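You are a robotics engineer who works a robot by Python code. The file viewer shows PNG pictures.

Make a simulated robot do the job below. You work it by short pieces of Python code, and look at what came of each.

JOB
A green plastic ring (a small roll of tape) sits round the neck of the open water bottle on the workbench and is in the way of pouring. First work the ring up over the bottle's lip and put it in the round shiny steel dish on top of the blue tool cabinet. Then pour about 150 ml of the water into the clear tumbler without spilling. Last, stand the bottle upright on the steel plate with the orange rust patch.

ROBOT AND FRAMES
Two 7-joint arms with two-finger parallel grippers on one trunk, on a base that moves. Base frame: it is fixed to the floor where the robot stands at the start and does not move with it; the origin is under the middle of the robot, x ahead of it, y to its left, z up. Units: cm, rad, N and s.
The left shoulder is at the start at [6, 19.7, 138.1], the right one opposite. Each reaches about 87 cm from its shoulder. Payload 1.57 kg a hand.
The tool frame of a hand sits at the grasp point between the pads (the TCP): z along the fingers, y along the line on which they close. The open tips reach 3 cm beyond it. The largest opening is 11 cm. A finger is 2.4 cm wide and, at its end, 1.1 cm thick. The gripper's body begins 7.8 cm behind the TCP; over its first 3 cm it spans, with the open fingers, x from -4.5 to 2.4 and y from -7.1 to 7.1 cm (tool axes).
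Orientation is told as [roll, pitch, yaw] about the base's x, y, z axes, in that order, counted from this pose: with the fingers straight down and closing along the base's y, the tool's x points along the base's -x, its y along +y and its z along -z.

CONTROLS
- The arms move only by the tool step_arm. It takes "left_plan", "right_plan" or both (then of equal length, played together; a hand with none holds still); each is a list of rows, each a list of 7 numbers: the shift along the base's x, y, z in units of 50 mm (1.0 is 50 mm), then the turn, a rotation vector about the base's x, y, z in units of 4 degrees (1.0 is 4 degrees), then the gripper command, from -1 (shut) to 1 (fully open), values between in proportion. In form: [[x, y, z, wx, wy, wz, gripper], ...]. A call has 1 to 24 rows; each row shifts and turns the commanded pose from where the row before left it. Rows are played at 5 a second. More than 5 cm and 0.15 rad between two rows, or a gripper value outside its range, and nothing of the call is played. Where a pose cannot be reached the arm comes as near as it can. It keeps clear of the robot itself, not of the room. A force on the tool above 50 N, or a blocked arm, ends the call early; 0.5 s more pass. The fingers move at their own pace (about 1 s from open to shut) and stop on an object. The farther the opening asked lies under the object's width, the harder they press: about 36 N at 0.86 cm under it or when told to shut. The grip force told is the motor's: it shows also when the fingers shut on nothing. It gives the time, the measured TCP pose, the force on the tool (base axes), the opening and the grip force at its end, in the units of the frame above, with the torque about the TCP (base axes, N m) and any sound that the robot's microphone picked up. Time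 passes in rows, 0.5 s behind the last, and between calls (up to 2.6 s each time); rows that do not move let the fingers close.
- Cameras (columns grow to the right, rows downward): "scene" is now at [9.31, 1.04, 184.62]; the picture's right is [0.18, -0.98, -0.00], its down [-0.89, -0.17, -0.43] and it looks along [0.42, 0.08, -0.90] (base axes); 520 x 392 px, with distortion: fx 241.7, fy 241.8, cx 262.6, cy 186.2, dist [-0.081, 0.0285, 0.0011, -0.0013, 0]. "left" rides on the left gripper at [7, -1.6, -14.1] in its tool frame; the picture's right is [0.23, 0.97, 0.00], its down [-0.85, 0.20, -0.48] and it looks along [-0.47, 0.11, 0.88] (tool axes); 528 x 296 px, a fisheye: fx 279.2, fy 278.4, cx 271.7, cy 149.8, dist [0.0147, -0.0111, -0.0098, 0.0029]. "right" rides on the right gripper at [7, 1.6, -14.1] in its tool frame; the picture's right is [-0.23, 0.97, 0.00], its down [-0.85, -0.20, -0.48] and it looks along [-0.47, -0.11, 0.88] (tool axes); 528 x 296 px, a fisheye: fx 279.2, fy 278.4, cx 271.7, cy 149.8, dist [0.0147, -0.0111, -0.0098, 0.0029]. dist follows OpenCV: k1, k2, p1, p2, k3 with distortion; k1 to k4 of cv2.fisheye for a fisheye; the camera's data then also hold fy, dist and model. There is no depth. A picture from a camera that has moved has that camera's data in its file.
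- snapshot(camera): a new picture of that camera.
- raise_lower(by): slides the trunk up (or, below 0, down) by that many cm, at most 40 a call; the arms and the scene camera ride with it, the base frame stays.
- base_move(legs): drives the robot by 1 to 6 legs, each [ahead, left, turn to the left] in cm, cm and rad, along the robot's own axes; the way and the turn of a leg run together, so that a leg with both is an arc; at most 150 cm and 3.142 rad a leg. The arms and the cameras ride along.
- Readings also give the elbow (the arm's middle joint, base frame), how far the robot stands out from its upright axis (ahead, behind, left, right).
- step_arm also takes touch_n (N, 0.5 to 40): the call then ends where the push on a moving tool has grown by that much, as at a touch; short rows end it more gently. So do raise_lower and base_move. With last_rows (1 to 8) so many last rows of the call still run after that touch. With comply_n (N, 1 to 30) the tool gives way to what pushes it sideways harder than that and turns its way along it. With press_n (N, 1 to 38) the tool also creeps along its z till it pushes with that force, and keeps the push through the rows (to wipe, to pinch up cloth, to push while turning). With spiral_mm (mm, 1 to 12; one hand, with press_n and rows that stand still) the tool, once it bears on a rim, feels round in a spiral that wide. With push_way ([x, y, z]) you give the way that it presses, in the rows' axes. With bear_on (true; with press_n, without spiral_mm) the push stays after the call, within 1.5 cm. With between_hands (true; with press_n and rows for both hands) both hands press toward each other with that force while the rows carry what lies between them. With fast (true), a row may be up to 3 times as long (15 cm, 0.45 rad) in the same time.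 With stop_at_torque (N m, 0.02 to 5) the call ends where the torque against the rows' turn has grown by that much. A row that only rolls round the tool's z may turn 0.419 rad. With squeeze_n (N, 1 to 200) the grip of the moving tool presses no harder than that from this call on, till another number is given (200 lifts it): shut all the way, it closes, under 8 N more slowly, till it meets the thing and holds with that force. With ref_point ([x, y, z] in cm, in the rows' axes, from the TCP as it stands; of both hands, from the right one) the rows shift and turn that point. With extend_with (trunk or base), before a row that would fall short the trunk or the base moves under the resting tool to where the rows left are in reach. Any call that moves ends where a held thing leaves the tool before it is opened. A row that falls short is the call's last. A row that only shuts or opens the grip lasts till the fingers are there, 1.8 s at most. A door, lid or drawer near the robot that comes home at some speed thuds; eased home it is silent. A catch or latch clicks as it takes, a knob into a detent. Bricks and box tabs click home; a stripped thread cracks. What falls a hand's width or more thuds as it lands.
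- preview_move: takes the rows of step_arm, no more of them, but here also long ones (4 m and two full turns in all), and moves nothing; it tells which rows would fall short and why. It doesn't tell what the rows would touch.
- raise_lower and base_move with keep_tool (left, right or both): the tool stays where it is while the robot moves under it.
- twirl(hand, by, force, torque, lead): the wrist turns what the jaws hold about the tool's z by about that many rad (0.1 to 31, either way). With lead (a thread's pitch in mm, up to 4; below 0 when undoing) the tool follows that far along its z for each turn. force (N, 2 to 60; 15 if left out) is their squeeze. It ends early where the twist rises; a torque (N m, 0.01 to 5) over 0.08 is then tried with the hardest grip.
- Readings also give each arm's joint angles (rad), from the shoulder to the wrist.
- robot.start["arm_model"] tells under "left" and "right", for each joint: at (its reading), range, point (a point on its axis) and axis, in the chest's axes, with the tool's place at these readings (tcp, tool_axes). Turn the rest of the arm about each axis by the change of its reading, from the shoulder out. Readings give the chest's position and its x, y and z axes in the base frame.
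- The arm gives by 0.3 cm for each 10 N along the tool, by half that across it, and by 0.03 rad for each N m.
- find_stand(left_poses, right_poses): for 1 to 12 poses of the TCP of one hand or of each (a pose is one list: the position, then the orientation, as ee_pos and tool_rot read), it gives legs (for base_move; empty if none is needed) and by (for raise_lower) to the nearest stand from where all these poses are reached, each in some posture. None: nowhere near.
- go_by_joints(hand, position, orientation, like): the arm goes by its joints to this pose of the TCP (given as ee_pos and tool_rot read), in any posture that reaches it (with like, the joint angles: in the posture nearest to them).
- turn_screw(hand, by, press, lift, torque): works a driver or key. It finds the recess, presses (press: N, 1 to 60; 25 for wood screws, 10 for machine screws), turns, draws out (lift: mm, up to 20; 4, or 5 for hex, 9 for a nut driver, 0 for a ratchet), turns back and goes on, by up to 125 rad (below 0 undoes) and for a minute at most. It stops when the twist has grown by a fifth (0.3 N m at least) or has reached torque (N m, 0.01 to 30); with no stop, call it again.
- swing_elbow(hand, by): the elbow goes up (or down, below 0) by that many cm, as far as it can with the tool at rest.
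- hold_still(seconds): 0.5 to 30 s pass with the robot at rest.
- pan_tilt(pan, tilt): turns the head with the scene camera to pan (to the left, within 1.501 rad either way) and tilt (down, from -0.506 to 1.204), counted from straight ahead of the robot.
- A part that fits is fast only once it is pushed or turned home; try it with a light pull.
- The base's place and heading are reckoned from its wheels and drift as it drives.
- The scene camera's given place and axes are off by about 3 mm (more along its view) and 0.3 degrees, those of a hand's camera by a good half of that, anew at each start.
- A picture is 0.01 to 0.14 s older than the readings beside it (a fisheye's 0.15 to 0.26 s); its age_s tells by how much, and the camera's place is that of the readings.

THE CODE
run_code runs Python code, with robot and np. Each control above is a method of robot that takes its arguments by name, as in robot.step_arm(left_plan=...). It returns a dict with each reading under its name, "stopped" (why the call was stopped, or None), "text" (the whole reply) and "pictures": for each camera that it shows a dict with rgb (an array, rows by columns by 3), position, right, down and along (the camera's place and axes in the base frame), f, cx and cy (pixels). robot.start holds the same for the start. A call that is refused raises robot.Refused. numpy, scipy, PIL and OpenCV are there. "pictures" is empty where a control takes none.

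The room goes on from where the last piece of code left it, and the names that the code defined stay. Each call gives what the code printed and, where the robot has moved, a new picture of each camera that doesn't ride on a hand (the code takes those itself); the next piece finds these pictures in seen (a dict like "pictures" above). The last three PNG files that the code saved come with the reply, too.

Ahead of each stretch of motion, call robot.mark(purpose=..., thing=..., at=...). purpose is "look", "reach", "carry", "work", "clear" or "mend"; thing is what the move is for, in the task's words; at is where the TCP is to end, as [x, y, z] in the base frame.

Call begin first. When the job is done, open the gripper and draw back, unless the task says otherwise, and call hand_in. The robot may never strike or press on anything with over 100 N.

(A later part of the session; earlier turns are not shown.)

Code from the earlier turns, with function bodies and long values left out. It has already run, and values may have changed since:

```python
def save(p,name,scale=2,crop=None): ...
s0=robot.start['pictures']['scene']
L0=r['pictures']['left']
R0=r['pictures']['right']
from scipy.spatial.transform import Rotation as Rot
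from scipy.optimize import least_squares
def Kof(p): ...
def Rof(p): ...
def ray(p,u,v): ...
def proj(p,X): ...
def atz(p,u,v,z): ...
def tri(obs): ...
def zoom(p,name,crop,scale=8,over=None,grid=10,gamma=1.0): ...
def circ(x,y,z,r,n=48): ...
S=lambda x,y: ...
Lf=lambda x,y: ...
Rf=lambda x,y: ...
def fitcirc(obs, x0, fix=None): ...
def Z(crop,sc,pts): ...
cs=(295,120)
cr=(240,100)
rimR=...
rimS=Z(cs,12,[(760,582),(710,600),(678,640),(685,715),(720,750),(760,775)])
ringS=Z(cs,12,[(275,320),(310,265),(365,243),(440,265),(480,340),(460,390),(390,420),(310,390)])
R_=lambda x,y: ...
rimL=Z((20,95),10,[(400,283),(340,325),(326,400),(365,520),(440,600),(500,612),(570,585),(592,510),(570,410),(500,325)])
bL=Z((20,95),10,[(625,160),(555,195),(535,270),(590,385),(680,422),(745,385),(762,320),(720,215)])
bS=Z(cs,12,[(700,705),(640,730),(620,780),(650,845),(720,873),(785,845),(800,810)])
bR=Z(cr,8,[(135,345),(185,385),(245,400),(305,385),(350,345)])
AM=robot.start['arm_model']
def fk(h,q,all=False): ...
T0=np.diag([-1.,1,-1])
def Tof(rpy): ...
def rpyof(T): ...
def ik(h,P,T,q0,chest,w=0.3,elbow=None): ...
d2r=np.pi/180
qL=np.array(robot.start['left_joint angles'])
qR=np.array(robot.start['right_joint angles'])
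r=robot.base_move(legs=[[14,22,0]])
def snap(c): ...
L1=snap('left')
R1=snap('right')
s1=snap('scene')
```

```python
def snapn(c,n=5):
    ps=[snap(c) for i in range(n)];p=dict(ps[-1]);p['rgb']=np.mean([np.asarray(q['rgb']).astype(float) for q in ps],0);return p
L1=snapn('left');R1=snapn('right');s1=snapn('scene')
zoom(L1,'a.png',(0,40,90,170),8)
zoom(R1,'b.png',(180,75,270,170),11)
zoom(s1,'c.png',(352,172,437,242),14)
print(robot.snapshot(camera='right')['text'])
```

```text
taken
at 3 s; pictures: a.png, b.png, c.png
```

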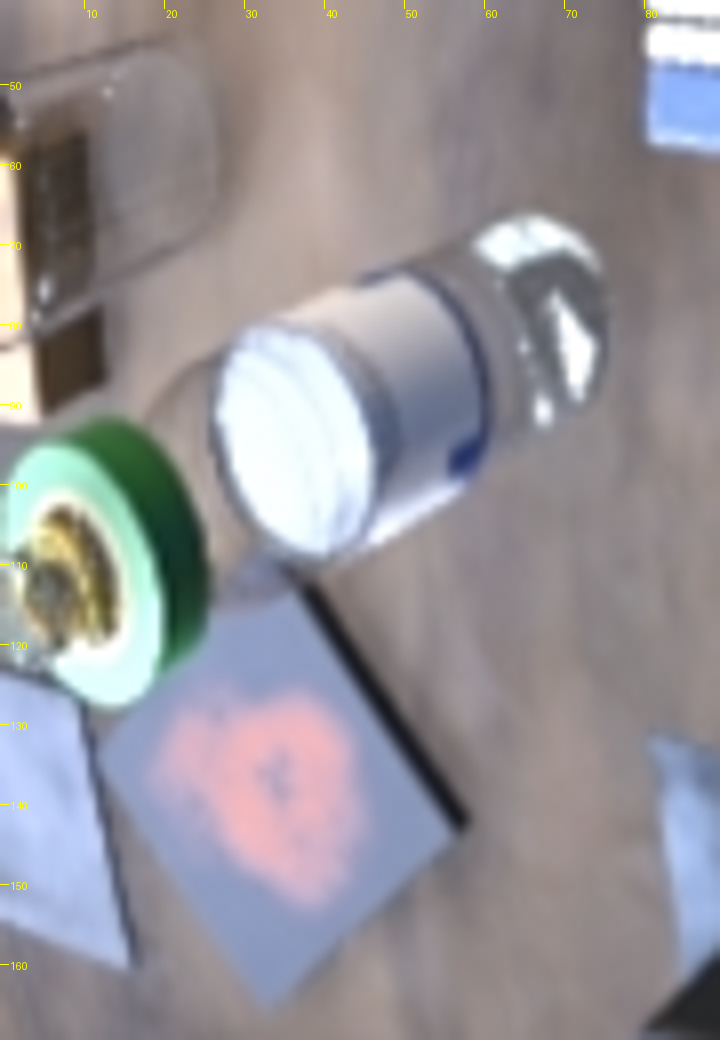

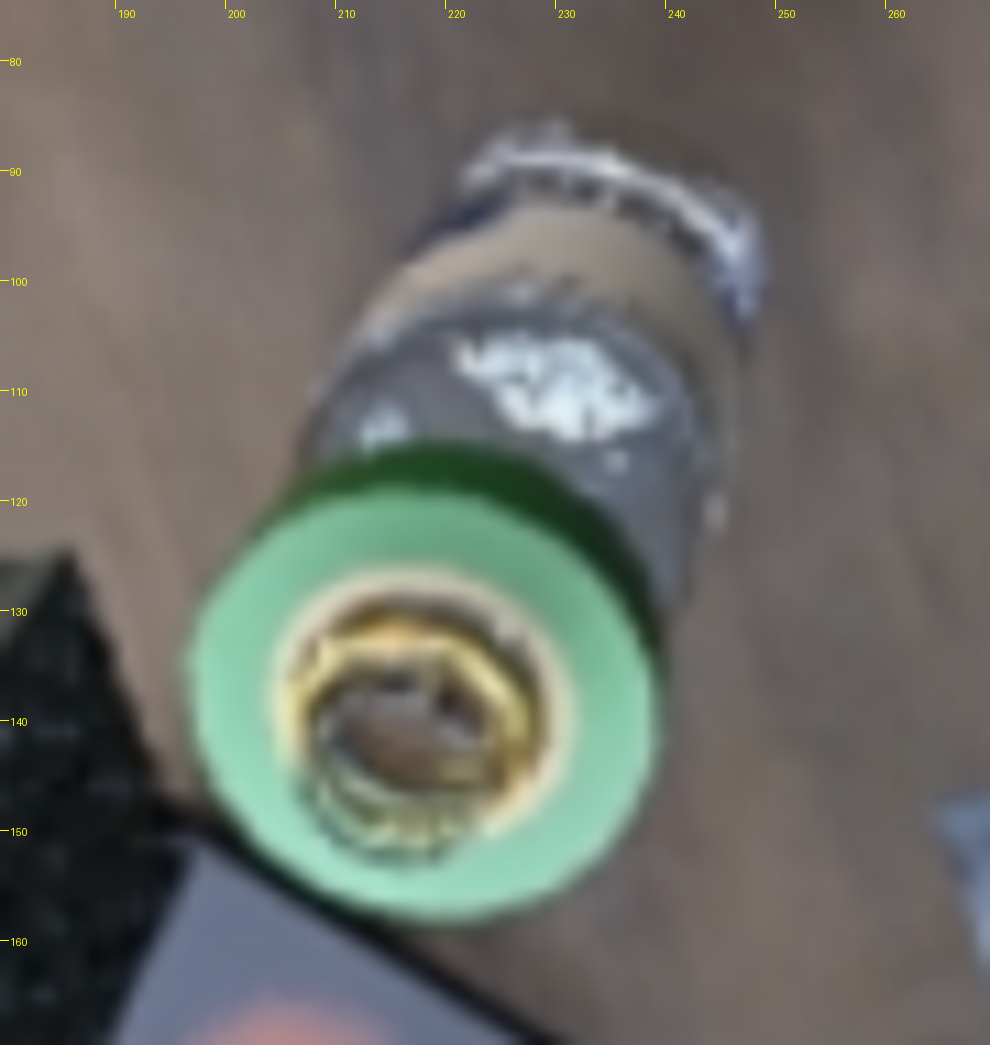

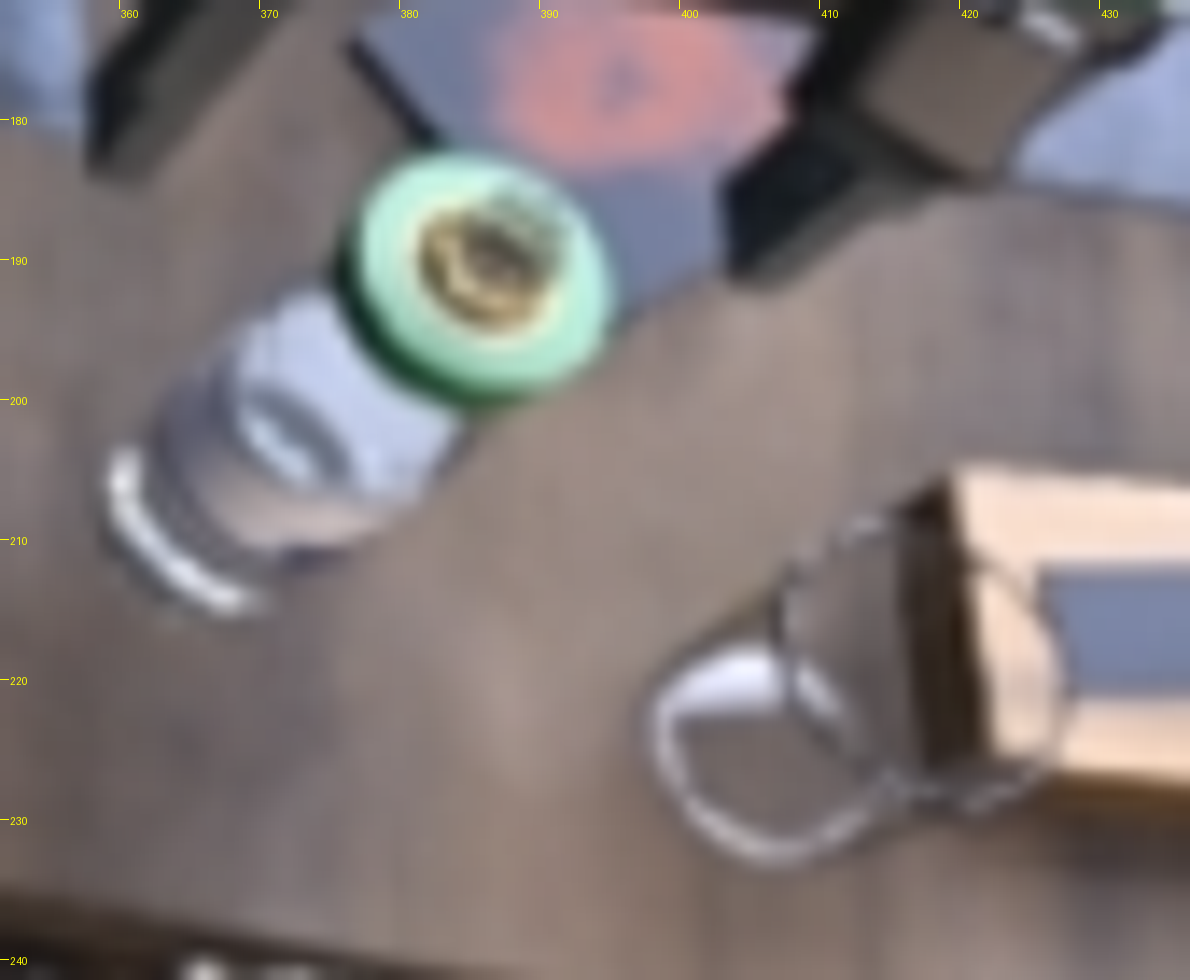

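```python
ZL=lambda pts:Z((0,40),8,pts);ZR=lambda pts:Z((180,75),11,pts);ZS=lambda pts:Z((352,172),14,pts)
rL=ZL([(55,443),(100,460),(140,520),(163,600),(158,670),(115,707),(65,682),(10,490)])
rR=ZR([(400,486),(300,512),(220,580),(188,670),(205,780),(290,875),(430,921),(560,895),(640,810),(660,720),(620,595),(520,512)])
rS=ZS([(450,152),(385,180),(360,250),(390,330),(490,388),(570,375),(615,300),(585,215),(520,165)])
print('ring top',fitcirc([(L1,rL),(R1,rR),(s1,rS)],[65,-13,110,3.1]))
print('ring top LR',fitcirc([(L1,rL),(R1,rR)],[65,-13,110,3.1]))
print('ring bot',fitcirc([(L1,ZL([(110,417),(160,440),(195,510),(209,590)])),(R1,ZR([(330,465),(430,440),(540,465),(620,545)]))],[65,-13,108,3.1],{3:3.1}))
wL=ZL([(260,325),(220,370),(220,450),(260,525),(320,556),(368,520),(375,450),(330,360)])
wR=ZR([(310,430),(390,340),(500,312),(620,335),(700,440),(700,540)])
wS=ZS([(300,295),(245,350),(240,410),(300,485),(400,500),(455,430)])
print('water',fitcirc([(L1,wL),(R1,wR),(s1,wS)],[65,-13,100,3.1]))
tR=[Rf(*p)[1:] for p in [(345,238),(315,252),(305,280),(320,315),(355,333),(388,322),(398,290),(380,255)]]
tS=ZS([(870,520),(795,570),(785,640),(830,730),(920,795),(1010,790),(1065,700),(1030,600)])
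print('tumbler',fitcirc([(R1,tR),(s1,tS)],[60,-29,98,4]))
print('tumbler',fitcirc([(R1,tR)],[60,-29,98,4],{2:98.3}))
print('plate L corner',tri([(L1,*ZL([(458,832)])[0]),(R1,*Rf(587,436)[1:]),(s1,*ZS([(358,35)])[0])]))
print('plate near corner',tri([(R1,*ZR([(200,843)])[0]),(R0,299.3,179.5)]))
print('rust eye',tri([(L1,*ZL([(278,775)])[0]),(R1,*Rf(503,452)[1:]),(s1,*ZS([(622,80)])[0])]))
print('cloth corner',tri([(L1,*ZL([(648,733)])[0]),(R1,*Rf(666,371)[1:])]))
print('cab corner',tri([(L1,*Lf(618,405)[1:]),(R1,*Rf(1125,257)[1:])]))
print('cab corner FL',tri([(L1,*Lf(1225,522)[1:]),Lf(1252,617),(s0,89.5,114.5)]))
print('cab corner BR',tri([(s1,*Lf(704,228)[1:]),(s0,243.5,67)]),'BL',tri([(s1,*Lf(391,188)[1:]),(s0,129,54.5)]))
print('bin BR',tri([(s1,*Lf(672,231)[1:]),(s0,227,65.3)]),'BL',tri([(s1,*Lf(586,223)[1:]),(s0,195,62)]))
print('bin FR',tri([(R1,*Lf(1245,383)[1:]),(s0,212.5,101)]))
for xy in [(458,832),(268,1012),(95,760)]: print(atz(L1,*ZL([xy])[0],90.3))
```

```text
ring top (array([ 64.67, -12.05, 108.65,   3.27]), array([-0.6,  0.3,  0.3,  0.3,  0.2, -0.1, -0.2, -0.8,  0.7,  0.3, -0.1, -0.5, -0.4, -0.7, -0.8, -0.3, -0.2,  0.1,  0.7,  0.8,  1.3, -0.2, -2.1,
       -2.3, -1.4,  0.4,  2.2,  2.4,  2.1]))
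ring top LR (array([ 64.62, -11.98, 108.61,   3.25]), array([-0.8, -0.1, -0.1, -0. ,  0.1,  0.3,  0.2, -0.4,  0.4,  0.1,  0.1, -0. ,  0.3,  0. , -0.2,  0. , -0.2, -0.2,  0.2,  0.3]))
ring bot (array([ 64.5 , -11.96, 106.86,   3.1 ]), array([-0.7,  0.3, -0.1,  0.1,  0. ,  0.3,  0.4, -0.5]))
water (array([ 64.66, -12.15, 100.4 ,   3.12]), array([ 0.8,  0.5, -0.2, -0.9, -0.9,  0.3,  0.6, -0.1,  0.4, -0.7, -0.8,  0.7,  0.9,  0.7,  0.7, -1.4, -1.8, -1.6, -0.2,  1.2]))
tumbler (array([ 59.16, -26.27, 102.84,   3.64]), array([ 0.3, -0.6, -0.6, -1. , -1. ,  0.5,  1.1,  0.4,  0.5, -0.9, -1.5, -1.4, -0.1,  1.1,  1.9,  1.6]))
tumbler (array([ 60.22, -28.86,  98.3 ,   4.  ]), array([ 0. , -0.1,  0.4, -0.1, -0.4,  0.2,  0.3, -0.4]))
plate L corner (array([ 82.7 , -17.47,  89.83]), [[-0.4, 0.7], [-0.9, 1.5], [-1.0, 1.0]])
plate near corner (array([ 76.21, -25.34,  85.7 ]), [[0.2, -0.6], [-0.1, 0.6]])
rust eye (array([ 82.34, -26.01,  90.24]), [[-0.2, 1.4], [-0.8, 1.0], [-0.8, 1.2]])
cloth corner (array([76.97, -8.12, 90.1 ]), [[-0.0, 0.5], [-0.2, -0.5]])
cab corner (array([71.97, 32.69, 96.12]), [[-0.0, 0.8], [-0.3, -0.7]])
cab corner FL (array([72.26, 98.55, 97.25]), [[-0.8, 1.1], [0.6, -0.1], [0.1, 0.6]])
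cab corner BR (array([118.85,  32.01,  96.27]), [[-0.1, 0.2], [0.1, -0.2]]) BL (array([119.14,  99.82,  96.31]), [[-0.2, 0.3], [0.2, -0.2]])
bin BR (array([106.03,  36.55, 106.47]), [[-0.1, 0.2], [0.1, -0.2]]) BL (array([103.11,  51.31, 108.59]), [[-0.0, 0.0], [0.0, 0.0]])
bin FR (array([ 76.16,  34.07, 112.26]), [[0.8, 1.9], [0.1, 1.0]])
[ 82.08 -16.84  90.3 ]
[ 92.41 -29.24  90.3 ]
[ 83.52 -37.07  90.3 ]
at 3 s; pictures: none, as the robot has not moved
```

```python
from scipy.spatial.transform import Slerp
from scipy.special import comb
last=r
def pose(h,rr=None):
    rr=rr or last; return np.array(rr[h+'_ee_pos'],float),Tof(rr[h+'_tool_rot'])
def TT(pitch,yaw,roll=0): return Tof(np.array([roll,pitch,yaw])*d2r)
def ease(n):
    t=np.linspace(0,1,n+1); return t*t*(3-2*t)
def bez(pts,s):
    pts=np.array(pts,float);k=len(pts)-1
    u=np.linspace(0,1,400);C=sum(comb(k,i)*(u**i*(1-u)**(k-i))[:,None]*pts[i] for i in range(k+1))
    L=np.r_[0,np.cumsum(np.linalg.norm(np.diff(C,axis=0),axis=1))]
    if L[-1]<1e-6: return np.repeat(pts[:1],len(s),0)
    return np.stack([np.interp(s*L[-1],L,C[:,j]) for j in range(3)],1)
def torows(Ps,Ts,g):
    n=len(Ps)-1;g=np.broadcast_to(g,(n,))
    return [[*map(float,(Ps[i+1]-Ps[i])/5),*map(float,Rot.from_matrix(Ts[i+1]@Ts[i].T).as_rotvec()/(4*d2r)),float(g[i])] for i in range(n)]
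def path(h,pts,T1,n,g,rot=(0,1),start=None):
    P0,Ta=start or pose(h);s=ease(n);Ps=bez([P0]+list(pts),s)
    if T1 is None:T1=Ta
    sl=Slerp([0,1],Rot.from_matrix([Ta,T1]));Ts=sl(np.clip((s-rot[0])/(rot[1]-rot[0]),0,1)).as_matrix()
    return torows(Ps,Ts,g)
def show(r):
    print('t',r['t'],'stopped',r['stopped'])
    for h in('left','right'):
        print(h,np.array(r[h+'_ee_pos']),np.array(r[h+'_tool_rot'])/d2r,'F',r[h+'_contact_force'],'M',r[h+'_moment'],'w',r[h+'_gripper_width'],r[h+'_finger_force'],'q',np.array(r[h+'_joint angles']),'el',r[h+'_elbow'])
def step(**k):
    global last
    last=robot.step_arm(**k);return last
B=np.array([64.65,-12.1])
TR=TT(-70,-6);TL=TT(-45,-58)
dR=np.array([np.cos(-6*d2r),np.sin(-6*d2r),0])
GR=np.r_[B,97.5]
preR=GR-5.5*dR+[0,0,1.2]
ringC=np.array([64.62,-12.0,107.85])
GL=ringC-TL[:,2]*1.5
preL=GL-TL[:,2]*6
rp=path('right',[[55,-11,120],preR-4*dR+[0,0,4],preR],TR,16,1,rot=(0,.9))
lp=path('left',[preL-TL[:,2]*12,preL],TL,16,1)
print(np.abs(np.array(rp)).max(0),np.linalg.norm(np.array(lp)[:,:3],axis=1).max(),np.linalg.norm(np.array(rp)[:,3:6],axis=1).max()*4*d2r)
print(robot.preview_move(left_plan=lp,right_plan=rp)['text'])
print(preL,preR)
```

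```text
[0.14 0.24 0.63 0.1  1.82 0.13 1.  ] 0.8340538385096757 0.127307749805249
right hand would fall short: row 8, 9, 10, 11, 12, 13 (row 8: joint 4 at its end (1 is at the shoulder); short by 3.2 cm and 0.122 rad; another posture of the arm reaches the last pose; with extend_with the robot looks for a place from which the rows are in reach)
[ 61.81  -7.5  113.15] [ 59.18 -11.53  98.7 ]
at 3 s; pictures: scene
```

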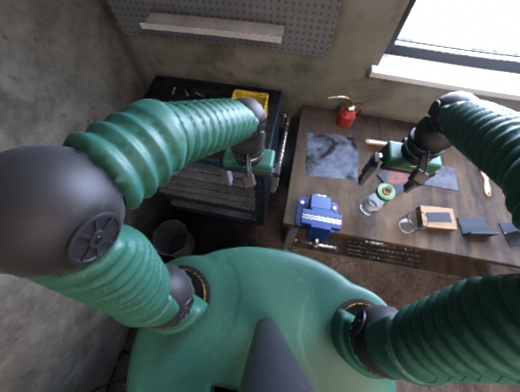

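```python
def path(h,pts,T1,n,g,rot=1.0,start=None):
    P0,Ta=start or pose(h);s=ease(n);Ps=bez([P0]+list(pts),s)
    if T1 is None:T1=Ta
    sl=Slerp([0,1],Rot.from_matrix([Ta,T1]));Ts=sl(np.clip(s,0,1)**rot).as_matrix()
    return torows(Ps,Ts,g)
def play(h,rows,start=None):
    P,T=start or pose(h);o=[]
    for w in rows:
        P=P+5*np.array(w[:3]);T=Rot.from_rotvec(np.array(w[3:6])*4*d2r).as_matrix()@T;o.append((P,T))
    return o
rp=path('right',[[57,-13,119],preR-3*dR+[0,0,5],preR],TR,20,1,rot=1.5)
lp=path('left',[preL-TL[:,2]*12+[0,6,0],preL],TL,20,1)
for (P,T),(Q,U) in zip(play('right',rp),play('left',lp)):
    print(P,rpyof(T)/d2r,'wr',np.linalg.norm(P-24.3*T[:,2]-[20.5,3,138.1]).round(1),'bodyfront',(P-7.8*T[:,2]-4.5*T[:,0]),'L',Q)
print(np.linalg.norm(np.array(rp)[:,3:6],axis=1).max()*4*d2r)
print(robot.preview_move(left_plan=lp,right_plan=rp)['text'])
```

```text
[ 55.91  -2.05 130.56] [-0.    0.13 -0.06] wr 39.5 bodyfront [ 60.42  -2.06 138.35] L [ 51.16  32.54 127.23]
[ 55.95  -2.54 130.03] [-0.02 -0.16 -0.08] wr 39.3 bodyfront [ 60.43  -2.54 137.84] L [ 51.36  31.67 127.04]
[ 56.03  -3.28 129.17] [-0.05 -0.88 -0.13] wr 38.9 bodyfront [ 60.41  -3.28 137.03] L [ 51.68  30.28 126.74]
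[ 56.11  -4.21 127.99] [-0.12 -2.18 -0.23] wr 38.2 bodyfront [ 60.31  -4.21 135.96] L [ 52.11  28.46 126.34]
[ 56.21  -5.26 126.52] [-0.21 -4.16 -0.37] wr 37.1 bodyfront [ 60.13  -5.26 134.62] L [ 52.62  26.26 125.83]
[ 56.31  -6.36 124.76] [-0.33 -6.87 -0.56] wr 35.8 bodyfront [ 59.84  -6.35 133.04] L [ 53.22  23.75 125.22]
[ 56.4   -7.44 122.75] [ -0.48 -10.32  -0.79] wr 34.2 bodyfront [ 59.43  -7.42 131.23] L [ 53.88  21.01 124.52]
[ 56.49  -8.44 120.53] [ -0.63 -14.48  -1.07] wr 32.5 bodyfront [ 58.9  -8.4 129.2] L [ 54.6   18.09 123.72]
[ 56.58  -9.31 118.14] [ -0.79 -19.28  -1.37] wr 30.6 bodyfront [ 58.25  -9.25 126.99] L [ 55.36  15.06 122.84]
[ 56.68 -10.04 115.65] [ -0.94 -24.63  -1.71] wr 28.8 bodyfront [ 57.52  -9.93 124.61] L [ 56.15  11.99 121.88]
[ 56.79 -10.59 113.11] [ -1.07 -30.4   -2.08] wr 27.5 bodyfront [ 56.73 -10.44 122.12] L [ 56.94   8.94 120.85]
[ 56.92 -10.99 110.61] [ -1.17 -36.43  -2.47] wr 26.7 bodyfront [ 55.92 -10.79 119.55] L [ 57.74   5.99 119.76]
[ 57.1  -11.25 108.19] [ -1.21 -42.54  -2.89] wr 26.8 bodyfront [ 55.15 -10.98 116.97] L [ 58.52   3.2  118.64]
[ 57.33 -11.39 105.92] [ -1.2  -48.54  -3.35] wr 27.8 bodyfront [ 54.48 -11.06 114.45] L [ 59.26   0.61 117.52]
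[ 57.61 -11.46 103.86] [ -1.11 -54.22  -3.84] wr 29.4 bodyfront [ 53.93 -11.06 112.07] L [ 59.95  -1.69 116.42]
[ 57.96 -11.47 102.08] [ -0.93 -59.35  -4.36] wr 31.5 bodyfront [ 53.56 -11.01 109.93] L [ 60.56  -3.68 115.4 ]
[ 58.35 -11.48 100.63] [ -0.68 -63.71  -4.91] wr 33.6 bodyfront [ 53.38 -10.96 108.12] L [ 61.08  -5.29 114.5 ]
[ 58.74 -11.49  99.57] [ -0.38 -67.08  -5.43] wr 35.3 bodyfront [ 53.34 -10.93 106.75] L [ 61.47  -6.49 113.79]
[ 59.06 -11.51  98.92] [ -0.11 -69.24  -5.84] wr 36.6 bodyfront [ 53.39 -10.92 105.89] L [ 61.72  -7.24 113.32]
[ 59.18 -11.53  98.7 ] [  0. -70.  -6.] wr 37.0 bodyfront [ 53.42 -10.92 105.6 ] L [ 61.81  -7.5  113.15]
0.10698767401993899
every row is in reach
at 3 s; pictures: scene
```

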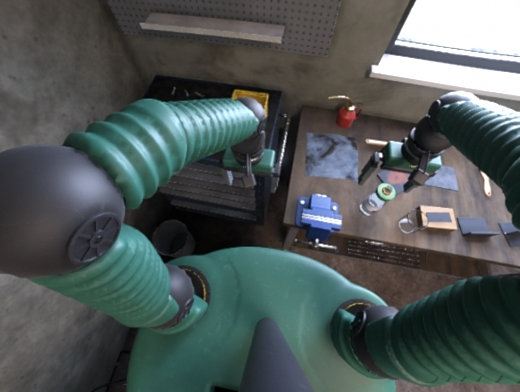

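```python
from scipy.spatial import cKDTree
def box(x,y,z,s=1.0):
    g=[np.linspace(a,b,max(2,int((b-a)/s)+1)) for a,b in(x,y,z)];return np.stack(np.meshgrid(*g),-1).reshape(-1,3)
def handpts(w=11):
    return np.vstack([box((-1.2,1.2),(w/2,w/2+1.5),(-7.8,3)),box((-1.2,1.2),(-w/2-1.5,-w/2),(-7.8,3)),box((-4.5,2.4),(-7.3,7.3),(-15,-7.8),1.5),box((-5,5),(-5,5),(-29,-15),2),box((5,9.5),(-4,4),(-17,-13),1.5)])
def HP(P,T,w=11): return P+handpts(w)@T.T
def gw(w): return w/11*2-1
TR=TT(-73,-6);GR=np.r_[B,97.0];preR=GR-5*dR+[0,0,1.0]
preL=GL-TL[:,2]*7
rp=path('right',[[57,-13,119],preR-3*dR+[0,0,5],preR],TR,17,1,rot=1.5)+[[0,0,0,0,0,0,1]]*7
lp=path('left',[preL-TL[:,2]*10+[0,8,0],preL],TL,24,np.linspace(1,gw(9),24))
print([cKDTree(HP(P,T)).query(HP(Q,U))[0].min().round(1) for (P,T),(Q,U) in zip(play('right',rp),play('left',lp))])
vise=np.vstack([box((48,68),(1,15.5),(90,102)),box((44,46),(0,16),(94,96))])
bottle=np.vstack([circ(*B,z,3.3,24) for z in np.arange(90,111,1.)])
print([ (cKDTree(vise).query(HP(P,T))[0].min().round(1),cKDTree(bottle).query(HP(P,T))[0].min().round(1)) for P,T in play('right',rp)])
print(np.linalg.norm(np.array(rp)[:,3:6],axis=1).max()*4*d2r)
print(robot.preview_move(left_plan=lp,right_plan=rp)['text'])
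```

```text
[np.float64(20.2), np.float64(20.2), np.float64(20.3), np.float64(20.1), np.float64(19.9), np.float64(19.3), np.float64(18.5), np.float64(17.1), np.float64(15.4), np.float64(13.4), np.float64(11.4), np.float64(10.0), np.float64(9.3), np.float64(9.5), np.float64(9.9), np.float64(10.2), np.float64(9.9), np.float64(9.2), np.float64(8.6), np.float64(8.0), np.float64(7.5), np.float64(7.2), np.float64(6.9), np.float64(6.9)]
[(np.float64(25.5), np.float64(18.1)), (np.float64(24.7), np.float64(17.3)), (np.float64(23.5), np.float64(16.1)), (np.float64(21.8), np.float64(14.5)), (np.float64(19.7), np.float64(12.5)), (np.float64(17.3), np.float64(10.3)), (np.float64(14.7), np.float64(7.9)), (np.float64(12.0), np.float64(5.6)), (np.float64(9.6), np.float64(3.9)), (np.float64(7.5), np.float64(3.5)), (np.float64(6.1), np.float64(3.5)), (np.float64(5.6), np.float64(3.3)), (np.float64(5.3), np.float64(3.2)), (np.float64(4.4), np.float64(2.9)), (np.float64(4.1), np.float64(2.7)), (np.float64(4.0), np.float64(2.6)), (np.float64(4.0), np.float64(2.5)), (np.float64(4.0), np.float64(2.5)), (np.float64(4.0), np.float64(2.5)), (np.float64(4.0), np.float64(2.5)), (np.float64(4.0), np.float64(2.5)), (np.float64(4.0), np.float64(2.5)), (np.float64(4.0), np.float64(2.5)), (np.float64(4.0), np.float64(2.5))]
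0.13113788567574503
every row is in reach
at 3 s; pictures: scene
```

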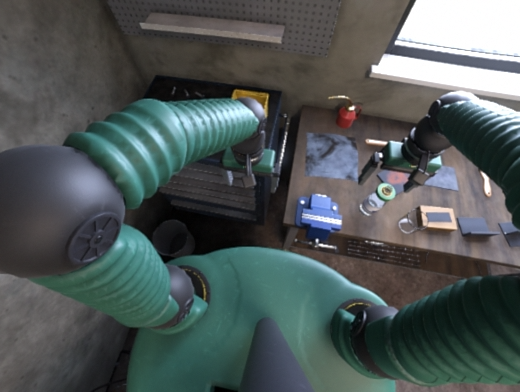

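```python
robot.mark(purpose='reach',thing='water bottle (right hand) and green ring (left hand)',at=preL.tolist())
r=step(left_plan=lp,right_plan=rp);show(r);print(r['text'])
L2=snapn('left');R2=snapn('right');s2=snapn('scene')
save(L2,'a.png',2.5);save(R2,'b.png',2.5);save(s2,'c.png',2.5)
```

```text
t 10.2 stopped None
left [ 61.25  -6.98 113.99] [  0.06 -45.15 -58.16] F [0.4, -0.1, -0.2] M [-0.03, 0.03, 0.02] w 8.9 0.1 q [-0.31  1.05  0.72  1.66 -2.3   0.32  1.7 ] el [46.58, 31.31, 151.42]
right [ 59.36 -11.68  98.13] [ -0.4  -72.77  -5.96] F [-0.7, 0.3, 0.8] M [-0.02, 0.03, -0.02] w 11.01 0.1 q [ 1.21  1.67  0.34  2.06 -0.84 -1.33 -0.7 ] el [32.27, -25.31, 131.68]
t: 10.2
left_ee_pos: [61.25, -6.98, 113.99]
left_tool_rot: [0.001, -0.788, -1.015]
left_contact_force: [0.4, -0.1, -0.2]
left_moment: [-0.03, 0.03, 0.02]
left_gripper_width: 8.9
left_finger_force: 0.1
left_joint angles: [-0.314, 1.049, 0.717, 1.662, -2.3, 0.321, 1.698]
left_elbow: [46.58, 31.31, 151.42]
right_ee_pos: [59.36, -11.68, 98.13]
right_tool_rot: [-0.007, -1.27, -0.104]
right_contact_force: [-0.7, 0.3, 0.8]
right_moment: [-0.02, 0.03, -0.02]
right_gripper_width: 11.01
right_finger_force: 0.1
right_joint angles: [1.21, 1.669, 0.335, 2.061, -0.84, -1.33, -0.7]
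right_elbow: [32.27, -25.31, 131.68]
left joints allow a turn about the tool's z of: [0.698, -2.443]
right joints allow a turn about the tool's z of: [4.538, -3.142]
trunk travel left (down, up): [-87.6, 11.4]
robot x, y, heading: [14.33, 22.57, -0.001]
stands out: [53.2, 33.3, 29.4, 55.9]
chest position: [14.62, 22.21, 138.0]
chest axes: [[1.0, -0.0005, -0.0019], [0.0005, 1.0, 0.0022], [0.0019, -0.0022, 1.0]]
head pan, tilt: [0.185, 1.127]
at 10 s; pictures: scene, a.png, b.png, c.png
```

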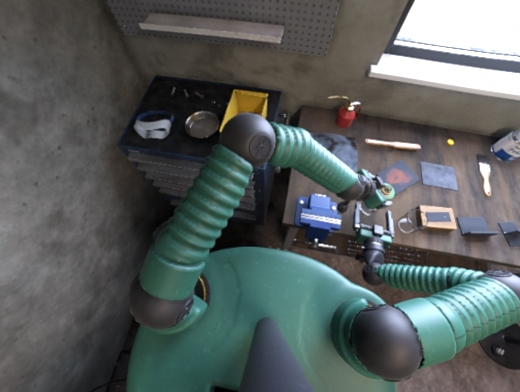

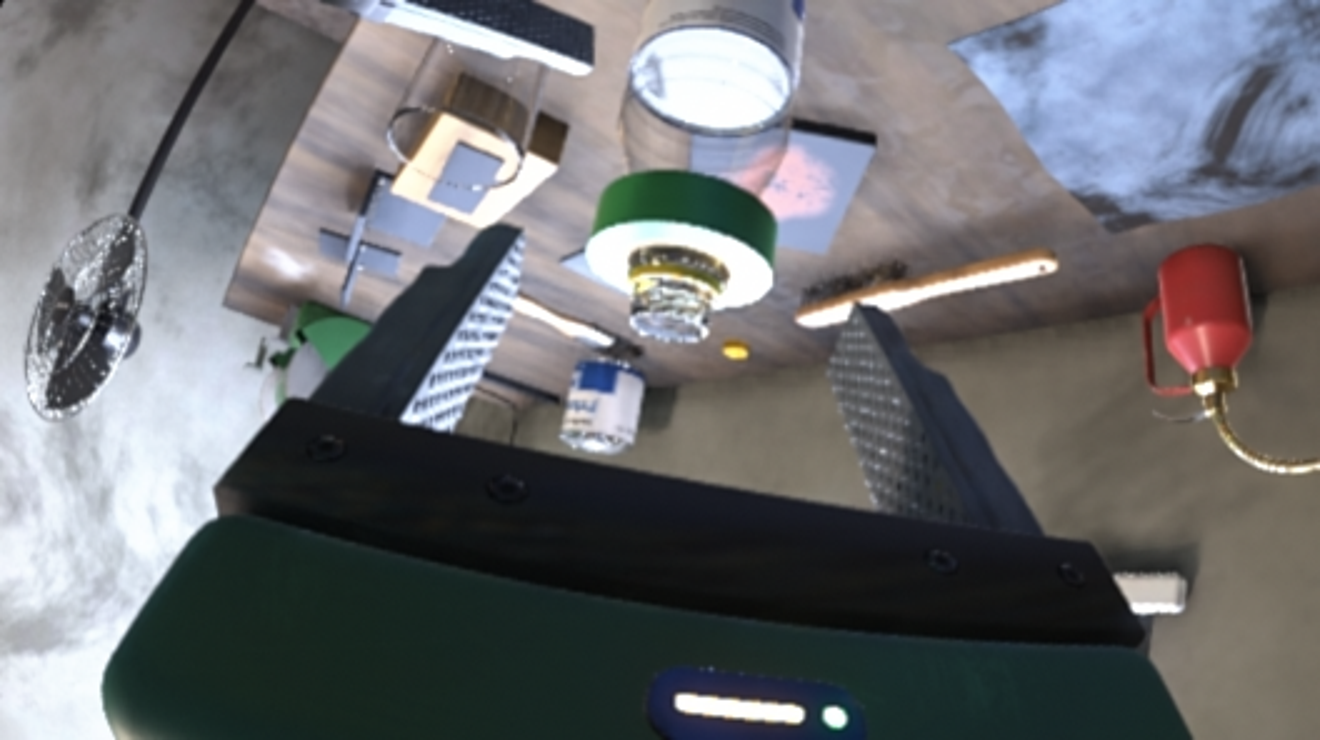

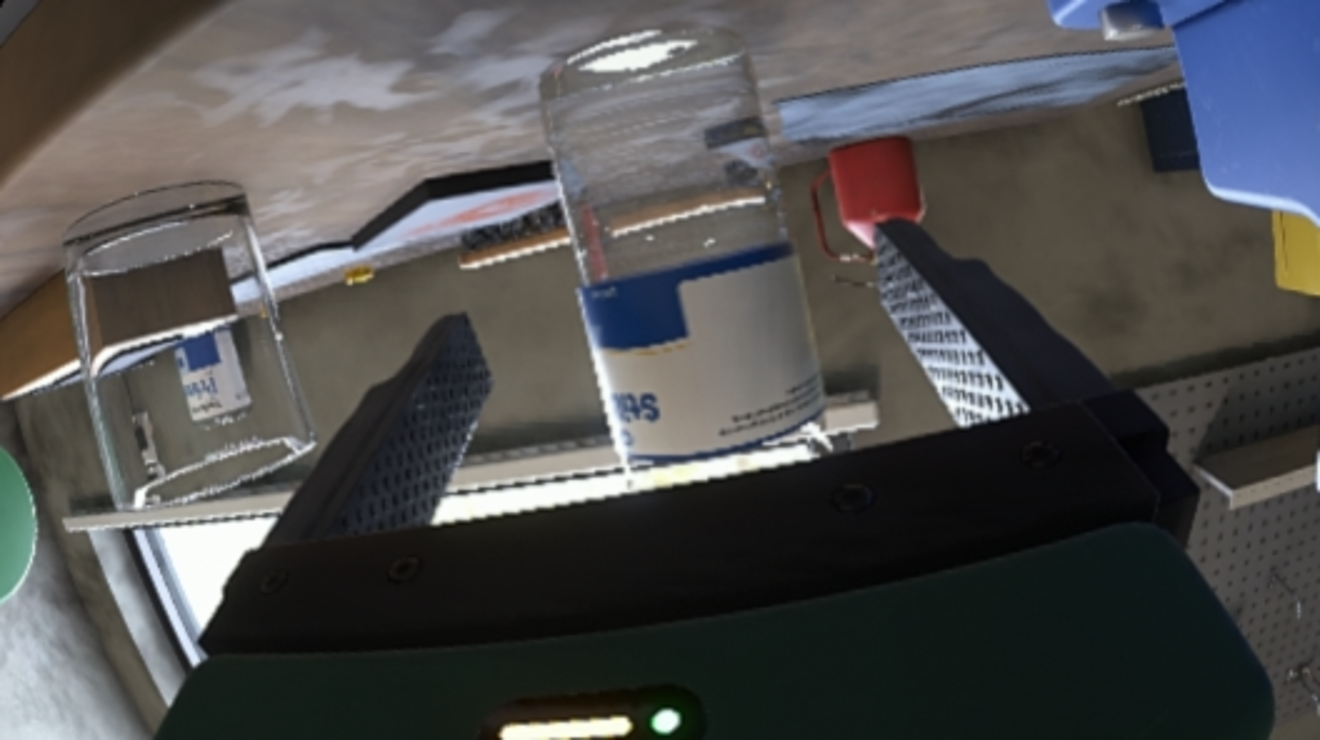

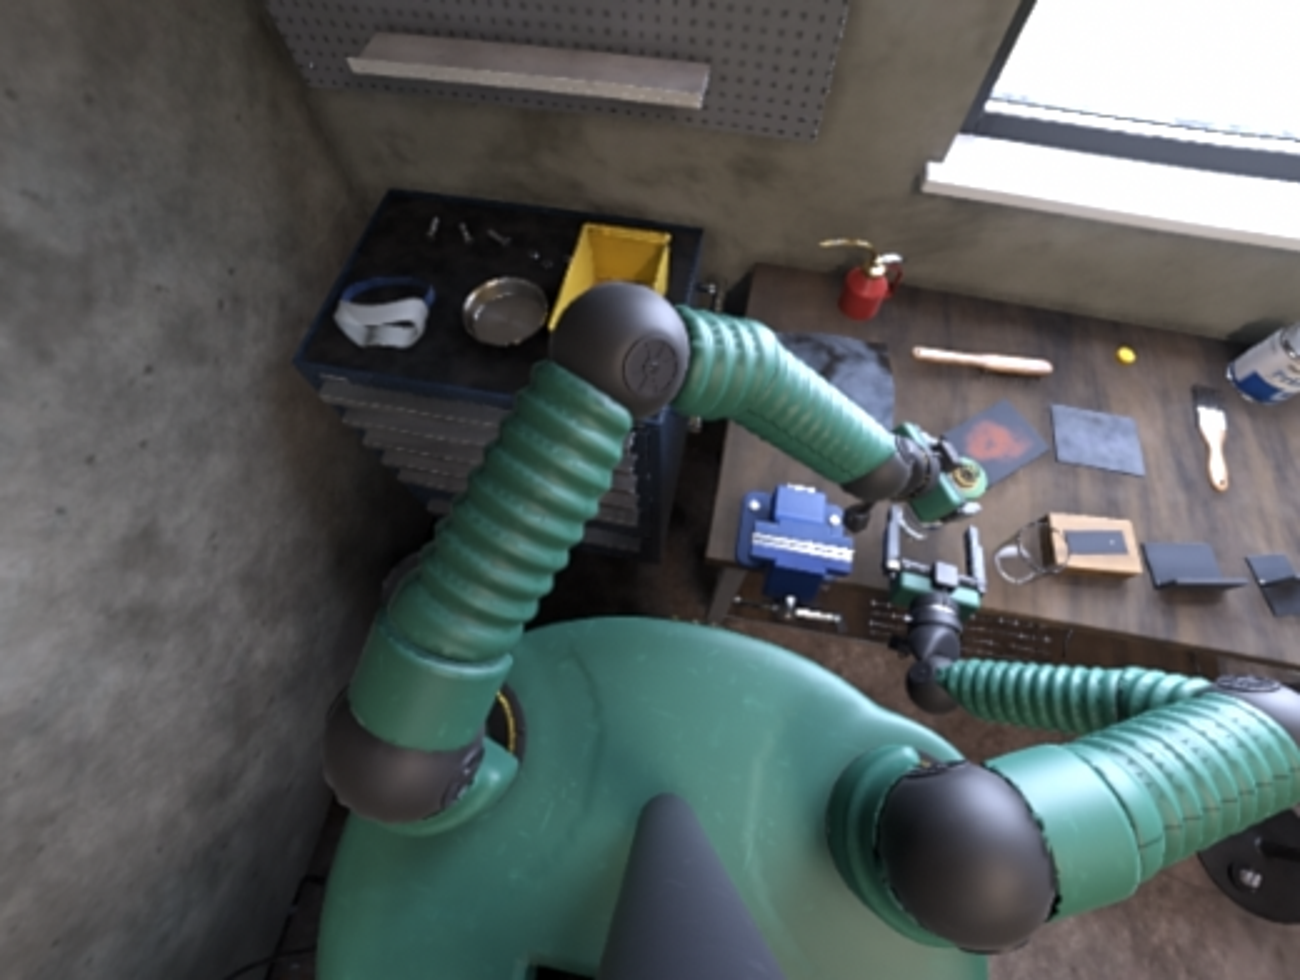

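```python
ov=[(circ(64.62,-12.0,108.6,3.25),'red'),(circ(64.62,-12.0,107.0,3.25),'red'),(circ(*B,100.4,3.15),'blue'),(circ(*B,110.7,1.3),'magenta'),(circ(*B,89.4,3.0),'cyan'),(circ(*B,95.5,3.2),'cyan'),(circ(60.22,-28.86,98.3,4),'red'),(circ(60.22,-28.86,90.2,3.3),'red')]
zoom(L2,'a.png',(220,0,335,145),8,ov)
zoom(R2,'b.png',(200,0,350,205),6,ov,gamma=.8)
zoom(R2,'c.png',(15,60,140,215),8,ov,gamma=.8)
```

```text
at 10 s; pictures: a.png, b.png, c.png
```

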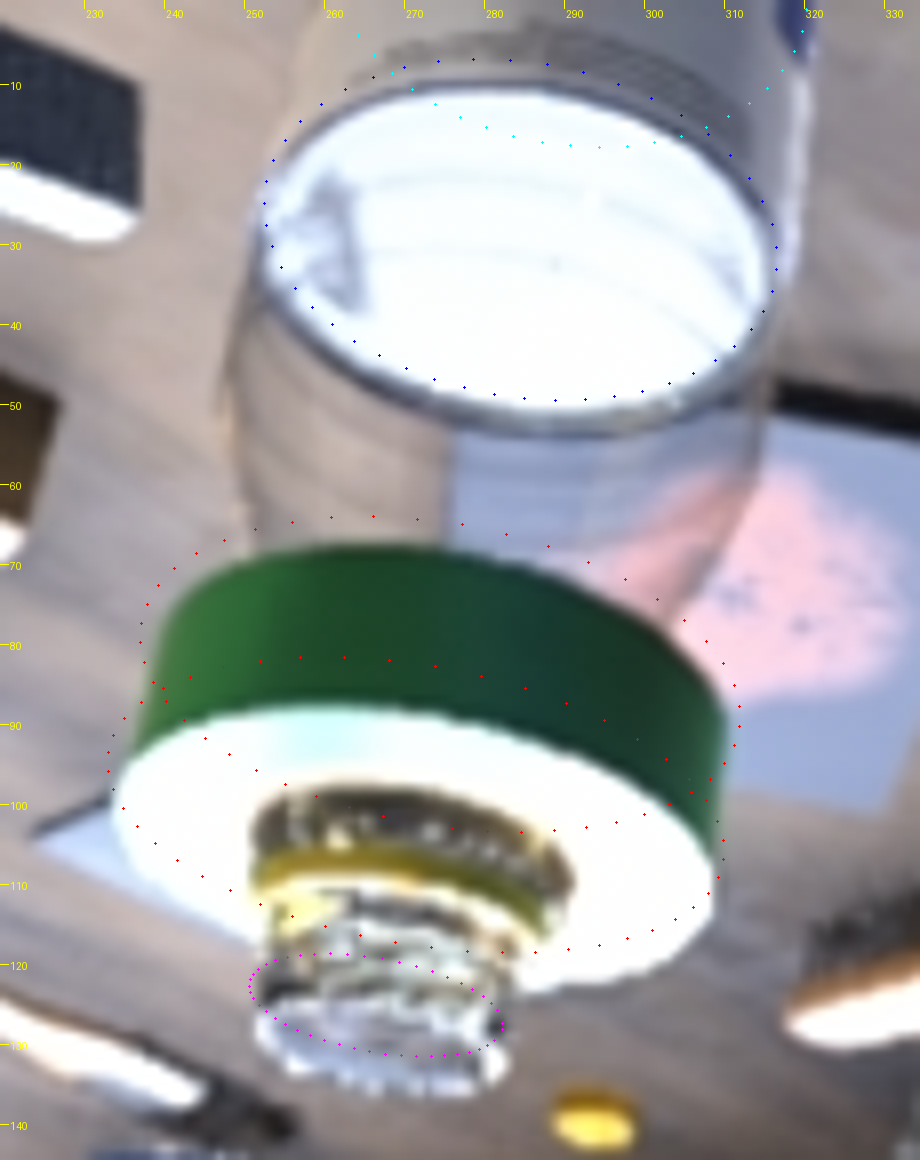

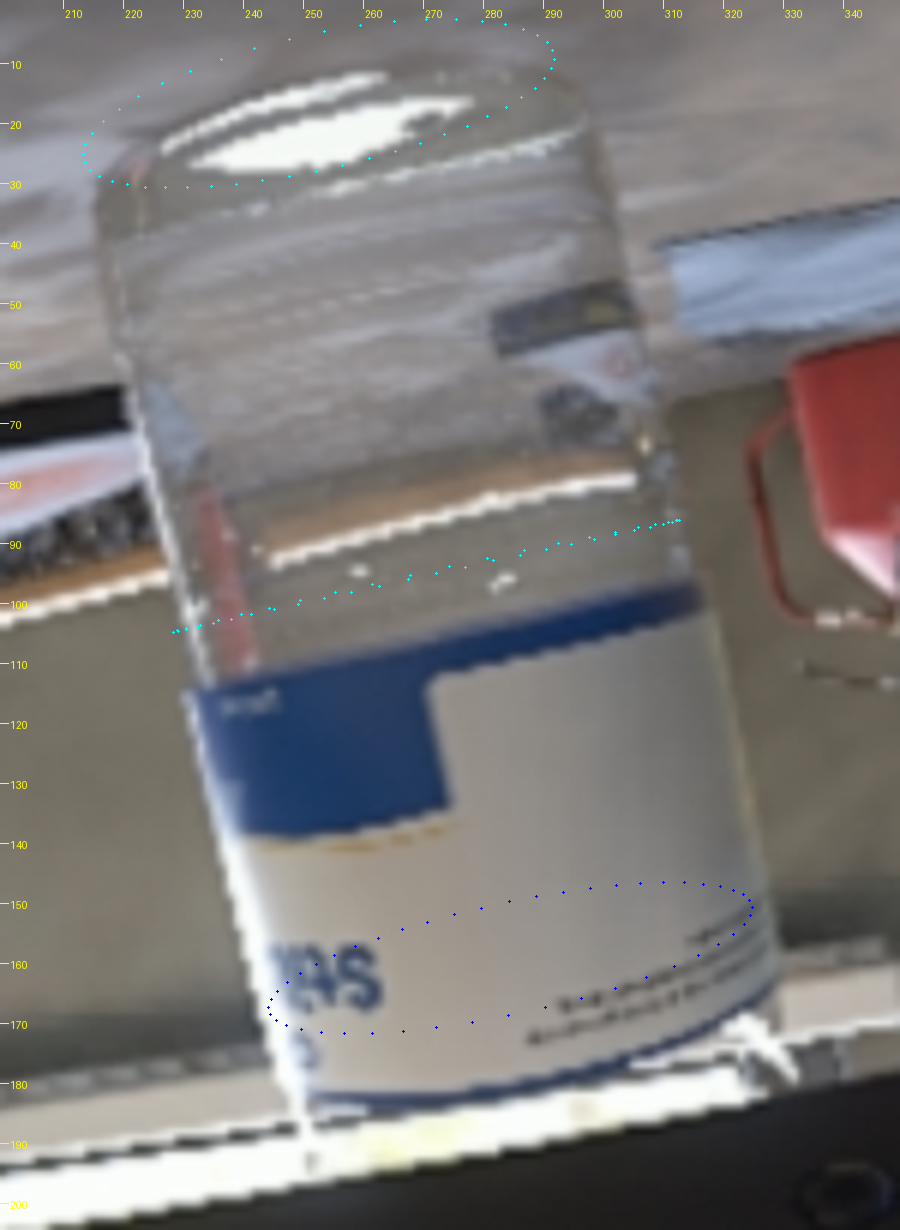

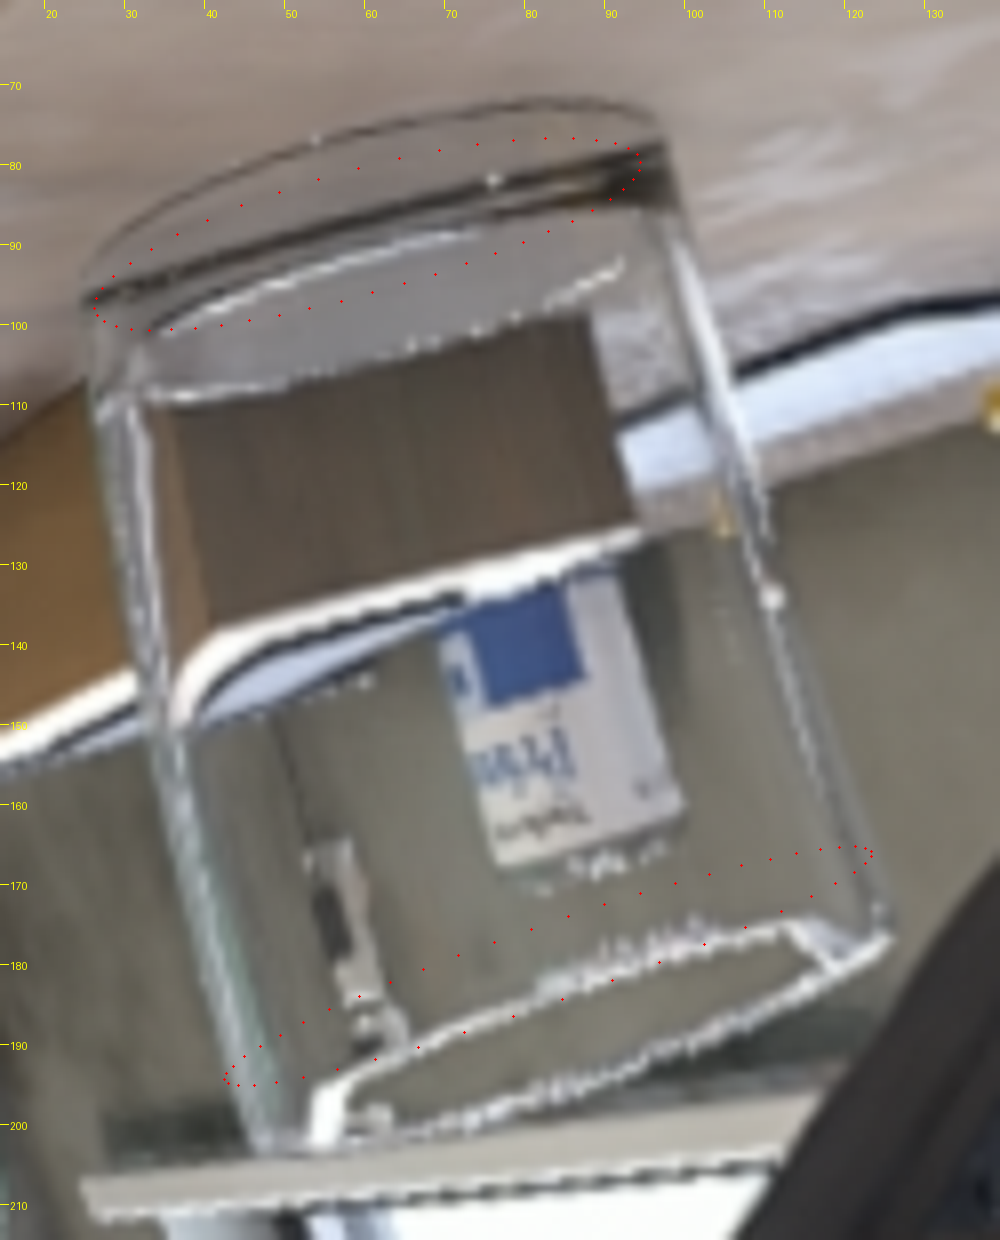

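```python
ZL2=lambda p:Z((220,0),8,p);ZB=lambda p:Z((200,0),6,p);ZT=lambda p:Z((15,60),8,p)
rL2=ZL2([(112,795),(135,755),(220,715),(340,703),(480,722),(600,770),(690,840),(715,895),(680,955),(570,990),(250,940),(150,875)])
print('ringtop L2+R1',fitcirc([(L2,rL2),(R1,rR)],[65,-12,109,3.2]))
print('ringtop L2+L1',fitcirc([(L2,rL2),(L1,rL)],[65,-12,109,3.2])[0])
rt=fitcirc([(L2,rL2),(R1,rR)],[65,-12,109,3.2])[0]
print('ringbot',fitcirc([(L2,ZL2([(165,625),(230,565),(370,543),(520,570),(650,635),(725,715)]))],rt,{0:rt[0],1:rt[1],3:rt[3]}))
print('ring inner',fitcirc([(L2,ZL2([(252,835),(290,795),(380,785),(480,803),(555,845),(574,885)]))],[65,-12,109,1.7],{2:rt[2]}))
lipL=ZL2([(255,1020),(290,1062),(360,1088),(440,1097),(495,1083),(510,1055)])
lipR=ZR([(300,770),(335,835),(410,865),(480,840)])
print('lip',fitcirc([(L2,lipL),(R1,lipR)],[64.6,-12,111,1.3]))
print('lip',fitcirc([(L2,lipL)],[64.6,-12,111,1.3],{1:-12.0}))
print('collar',fitcirc([(L2,ZL2([(252,895),(290,878),(380,873),(470,893),(545,935)]))],[64.6,-12,109.4,1.6],{1:-12.0}))
wL2=ZL2([(262,225),(320,135),(480,90),(650,125),(760,230),(745,350),(570,410),(380,370),(285,295)])
print('water',fitcirc([(L2,wL2),(R1,wR)],[65,-12,100.6,3.1]))
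trim=ZT([(262,1142),(330,1148),(480,1112),(650,1055),(800,990),(888,940)])
trimL=[Lf(*p)[1:] for p in[(387,130),(400,111),(440,112),(490,127),(523,157),(510,183),(465,188),(415,167)]]
print('trim',fitcirc([(R2,trim),(R1,tR),(L2,trimL)],[60.2,-28.8,99,4]))
tr=fitcirc([(R2,trim),(R1,tR),(L2,trimL)],[60.2,-28.8,99,4])[0]
print('tbase',fitcirc([(R2,ZT([(82,280),(150,210),(315,138),(450,108),(560,100),(655,122)]))],[*tr[:2],89.8,3.4],{1:tr[1]}))
print('tinner',fitcirc([(R2,ZT([(135,375),(160,332),(300,270),(450,235),(645,235),(600,280),(430,345),(200,397)]))],[*tr[:2],91,3.1],{1:tr[1]}))
def sil(p,uv,c):
    o,d=ray(p,*uv);h=d[:2]/np.linalg.norm(d[:2]);w=np.array(c)-o[:2];t=(w@h)/np.linalg.norm(d[:2])
    return round(float(h[0]*w[1]-h[1]*w[0]),2),round(float(o[2]+t*d[2]),2)
print('bottle sil R2',[sil(R2,uv,B) for uv in ZB([(95,200),(590,105),(125,400),(645,330),(183,693),(705,585),(275,1075),(783,990),(140,150),(545,65)])])
print('bottle sil L2',[sil(L2,uv,B) for uv in ZL2([(300,20),(818,50),(250,230),(800,250),(226,380),(762,470),(250,545),(680,625),(238,480),(725,560)])])
print('tumbler sil',[sil(R2,uv,tr[:2]) for uv in ZT([(82,300),(668,150),(135,660),(785,580),(252,1140),(893,935)])])
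print('plate corner',tri([(R2,*Lf(430,198)[1:]),(R1,*ZR([(200,843)])[0])]),tri([(L2,*Lf(875,146)[1:]),(R1,*Rf(587,436)[1:])]))
zoom(s2,'a.png',(160,80,280,160),10,gamma=.6)
zoom(s2,'b.png',(350,145,450,245),10,gamma=.8)
```

```text
ringtop L2+R1 (array([ 64.42, -11.73, 109.25,   3.16]), array([-1.2, -0.9, -0.3,  0.2,  0.4, -0. , -0.3, -0. ,  0.5,  0.5,  0.1, -0.8,  1. ,  0.9,  0.9,  0.7,  0.7,  0.1, -0.4, -0.3, -0.5, -0.4,  0.3,
        0.7]))
ringtop L2+L1 [ 64.13 -11.21 109.5    3.06]
ringbot (array([ 64.42, -11.73, 107.54,   3.16]), array([-1.8,  0.3,  0.7,  0.2, -0.5, -0.2]))
ring inner (array([ 64.44, -11.65, 109.25,   1.66]), array([ 0. , -0. , -0.1,  0.1,  0. , -0. ]))
lip (array([ 64.37, -11.56, 111.33,   1.27]), array([-0.5, -0.1,  0.2,  0.4,  0.2,  0.6,  1.1, -0.1, -0.8, -1. ]))
lip (array([ 64.75, -12.  , 111.12,   1.31]), array([-0. , -0.1,  0.1,  0.2, -0.3,  0.1]))
collar (array([ 64.74, -12.  , 109.98,   1.65]), array([ 0. , -0.1,  0.1, -0. , -0. ]))
water (array([ 64.52, -11.91, 100.95,   3.05]), array([ 0.4, -0.6, -0.7, -0. ,  0.1,  0.1, -0.9, -0.5,  0.2,  1.3,  0. , -0.5,  0.7,  0.6,  0.2]))
trim (array([ 60.23, -28.52,  99.04,   3.95]), array([-0.6,  0.2,  0.2, -0. ,  0. ,  0. ,  1. ,  0.4,  0.2, -0.8, -1.5, -0.4,  0.5,  0.4, -0.7,  0. , -2. , -0.9,  1.3,  0.7,  0.6, -0.7]))
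tbase (array([ 60.05, -28.52,  89.93,   3.42]), array([ 0. , -0.2,  0.2,  0.1, -0.2,  0. ]))
tinner (array([ 60.07, -28.52,  91.08,   3.07]), array([-0.7,  0.9,  0.7, -0. , -0.2,  0.4,  0.5,  0.7]))
bottle sil R2 [(2.97, 89.96), (-3.28, 90.18), (3.14, 92.56), (-3.29, 93.12), (3.25, 96.26), (-3.34, 96.34), (3.28, 101.23), (-3.35, 101.55), (2.3, 89.42), (-2.86, 89.52)]
bottle sil L2 [(3.3, 97.61), (-3.4, 96.35), (3.18, 101.33), (-3.41, 100.06), (3.0, 103.59), (-3.23, 103.51), (2.29, 105.66), (-2.53, 105.7), (2.59, 104.87), (-2.93, 104.8)]
tumbler sil [(3.61, 90.13), (-3.38, 90.21), (3.81, 93.91), (-3.62, 95.15), (4.11, 98.95), (-3.69, 99.22)]
plate corner (array([ 73.8 , -24.08,  90.6 ]), [[6.0, -2.5], [-3.3, -0.5]]) (array([ 81.58, -16.68,  91.17]), [[-0.4, -0.2], [0.3, 0.2]])
at 10 s; pictures: a.png, b.png
```

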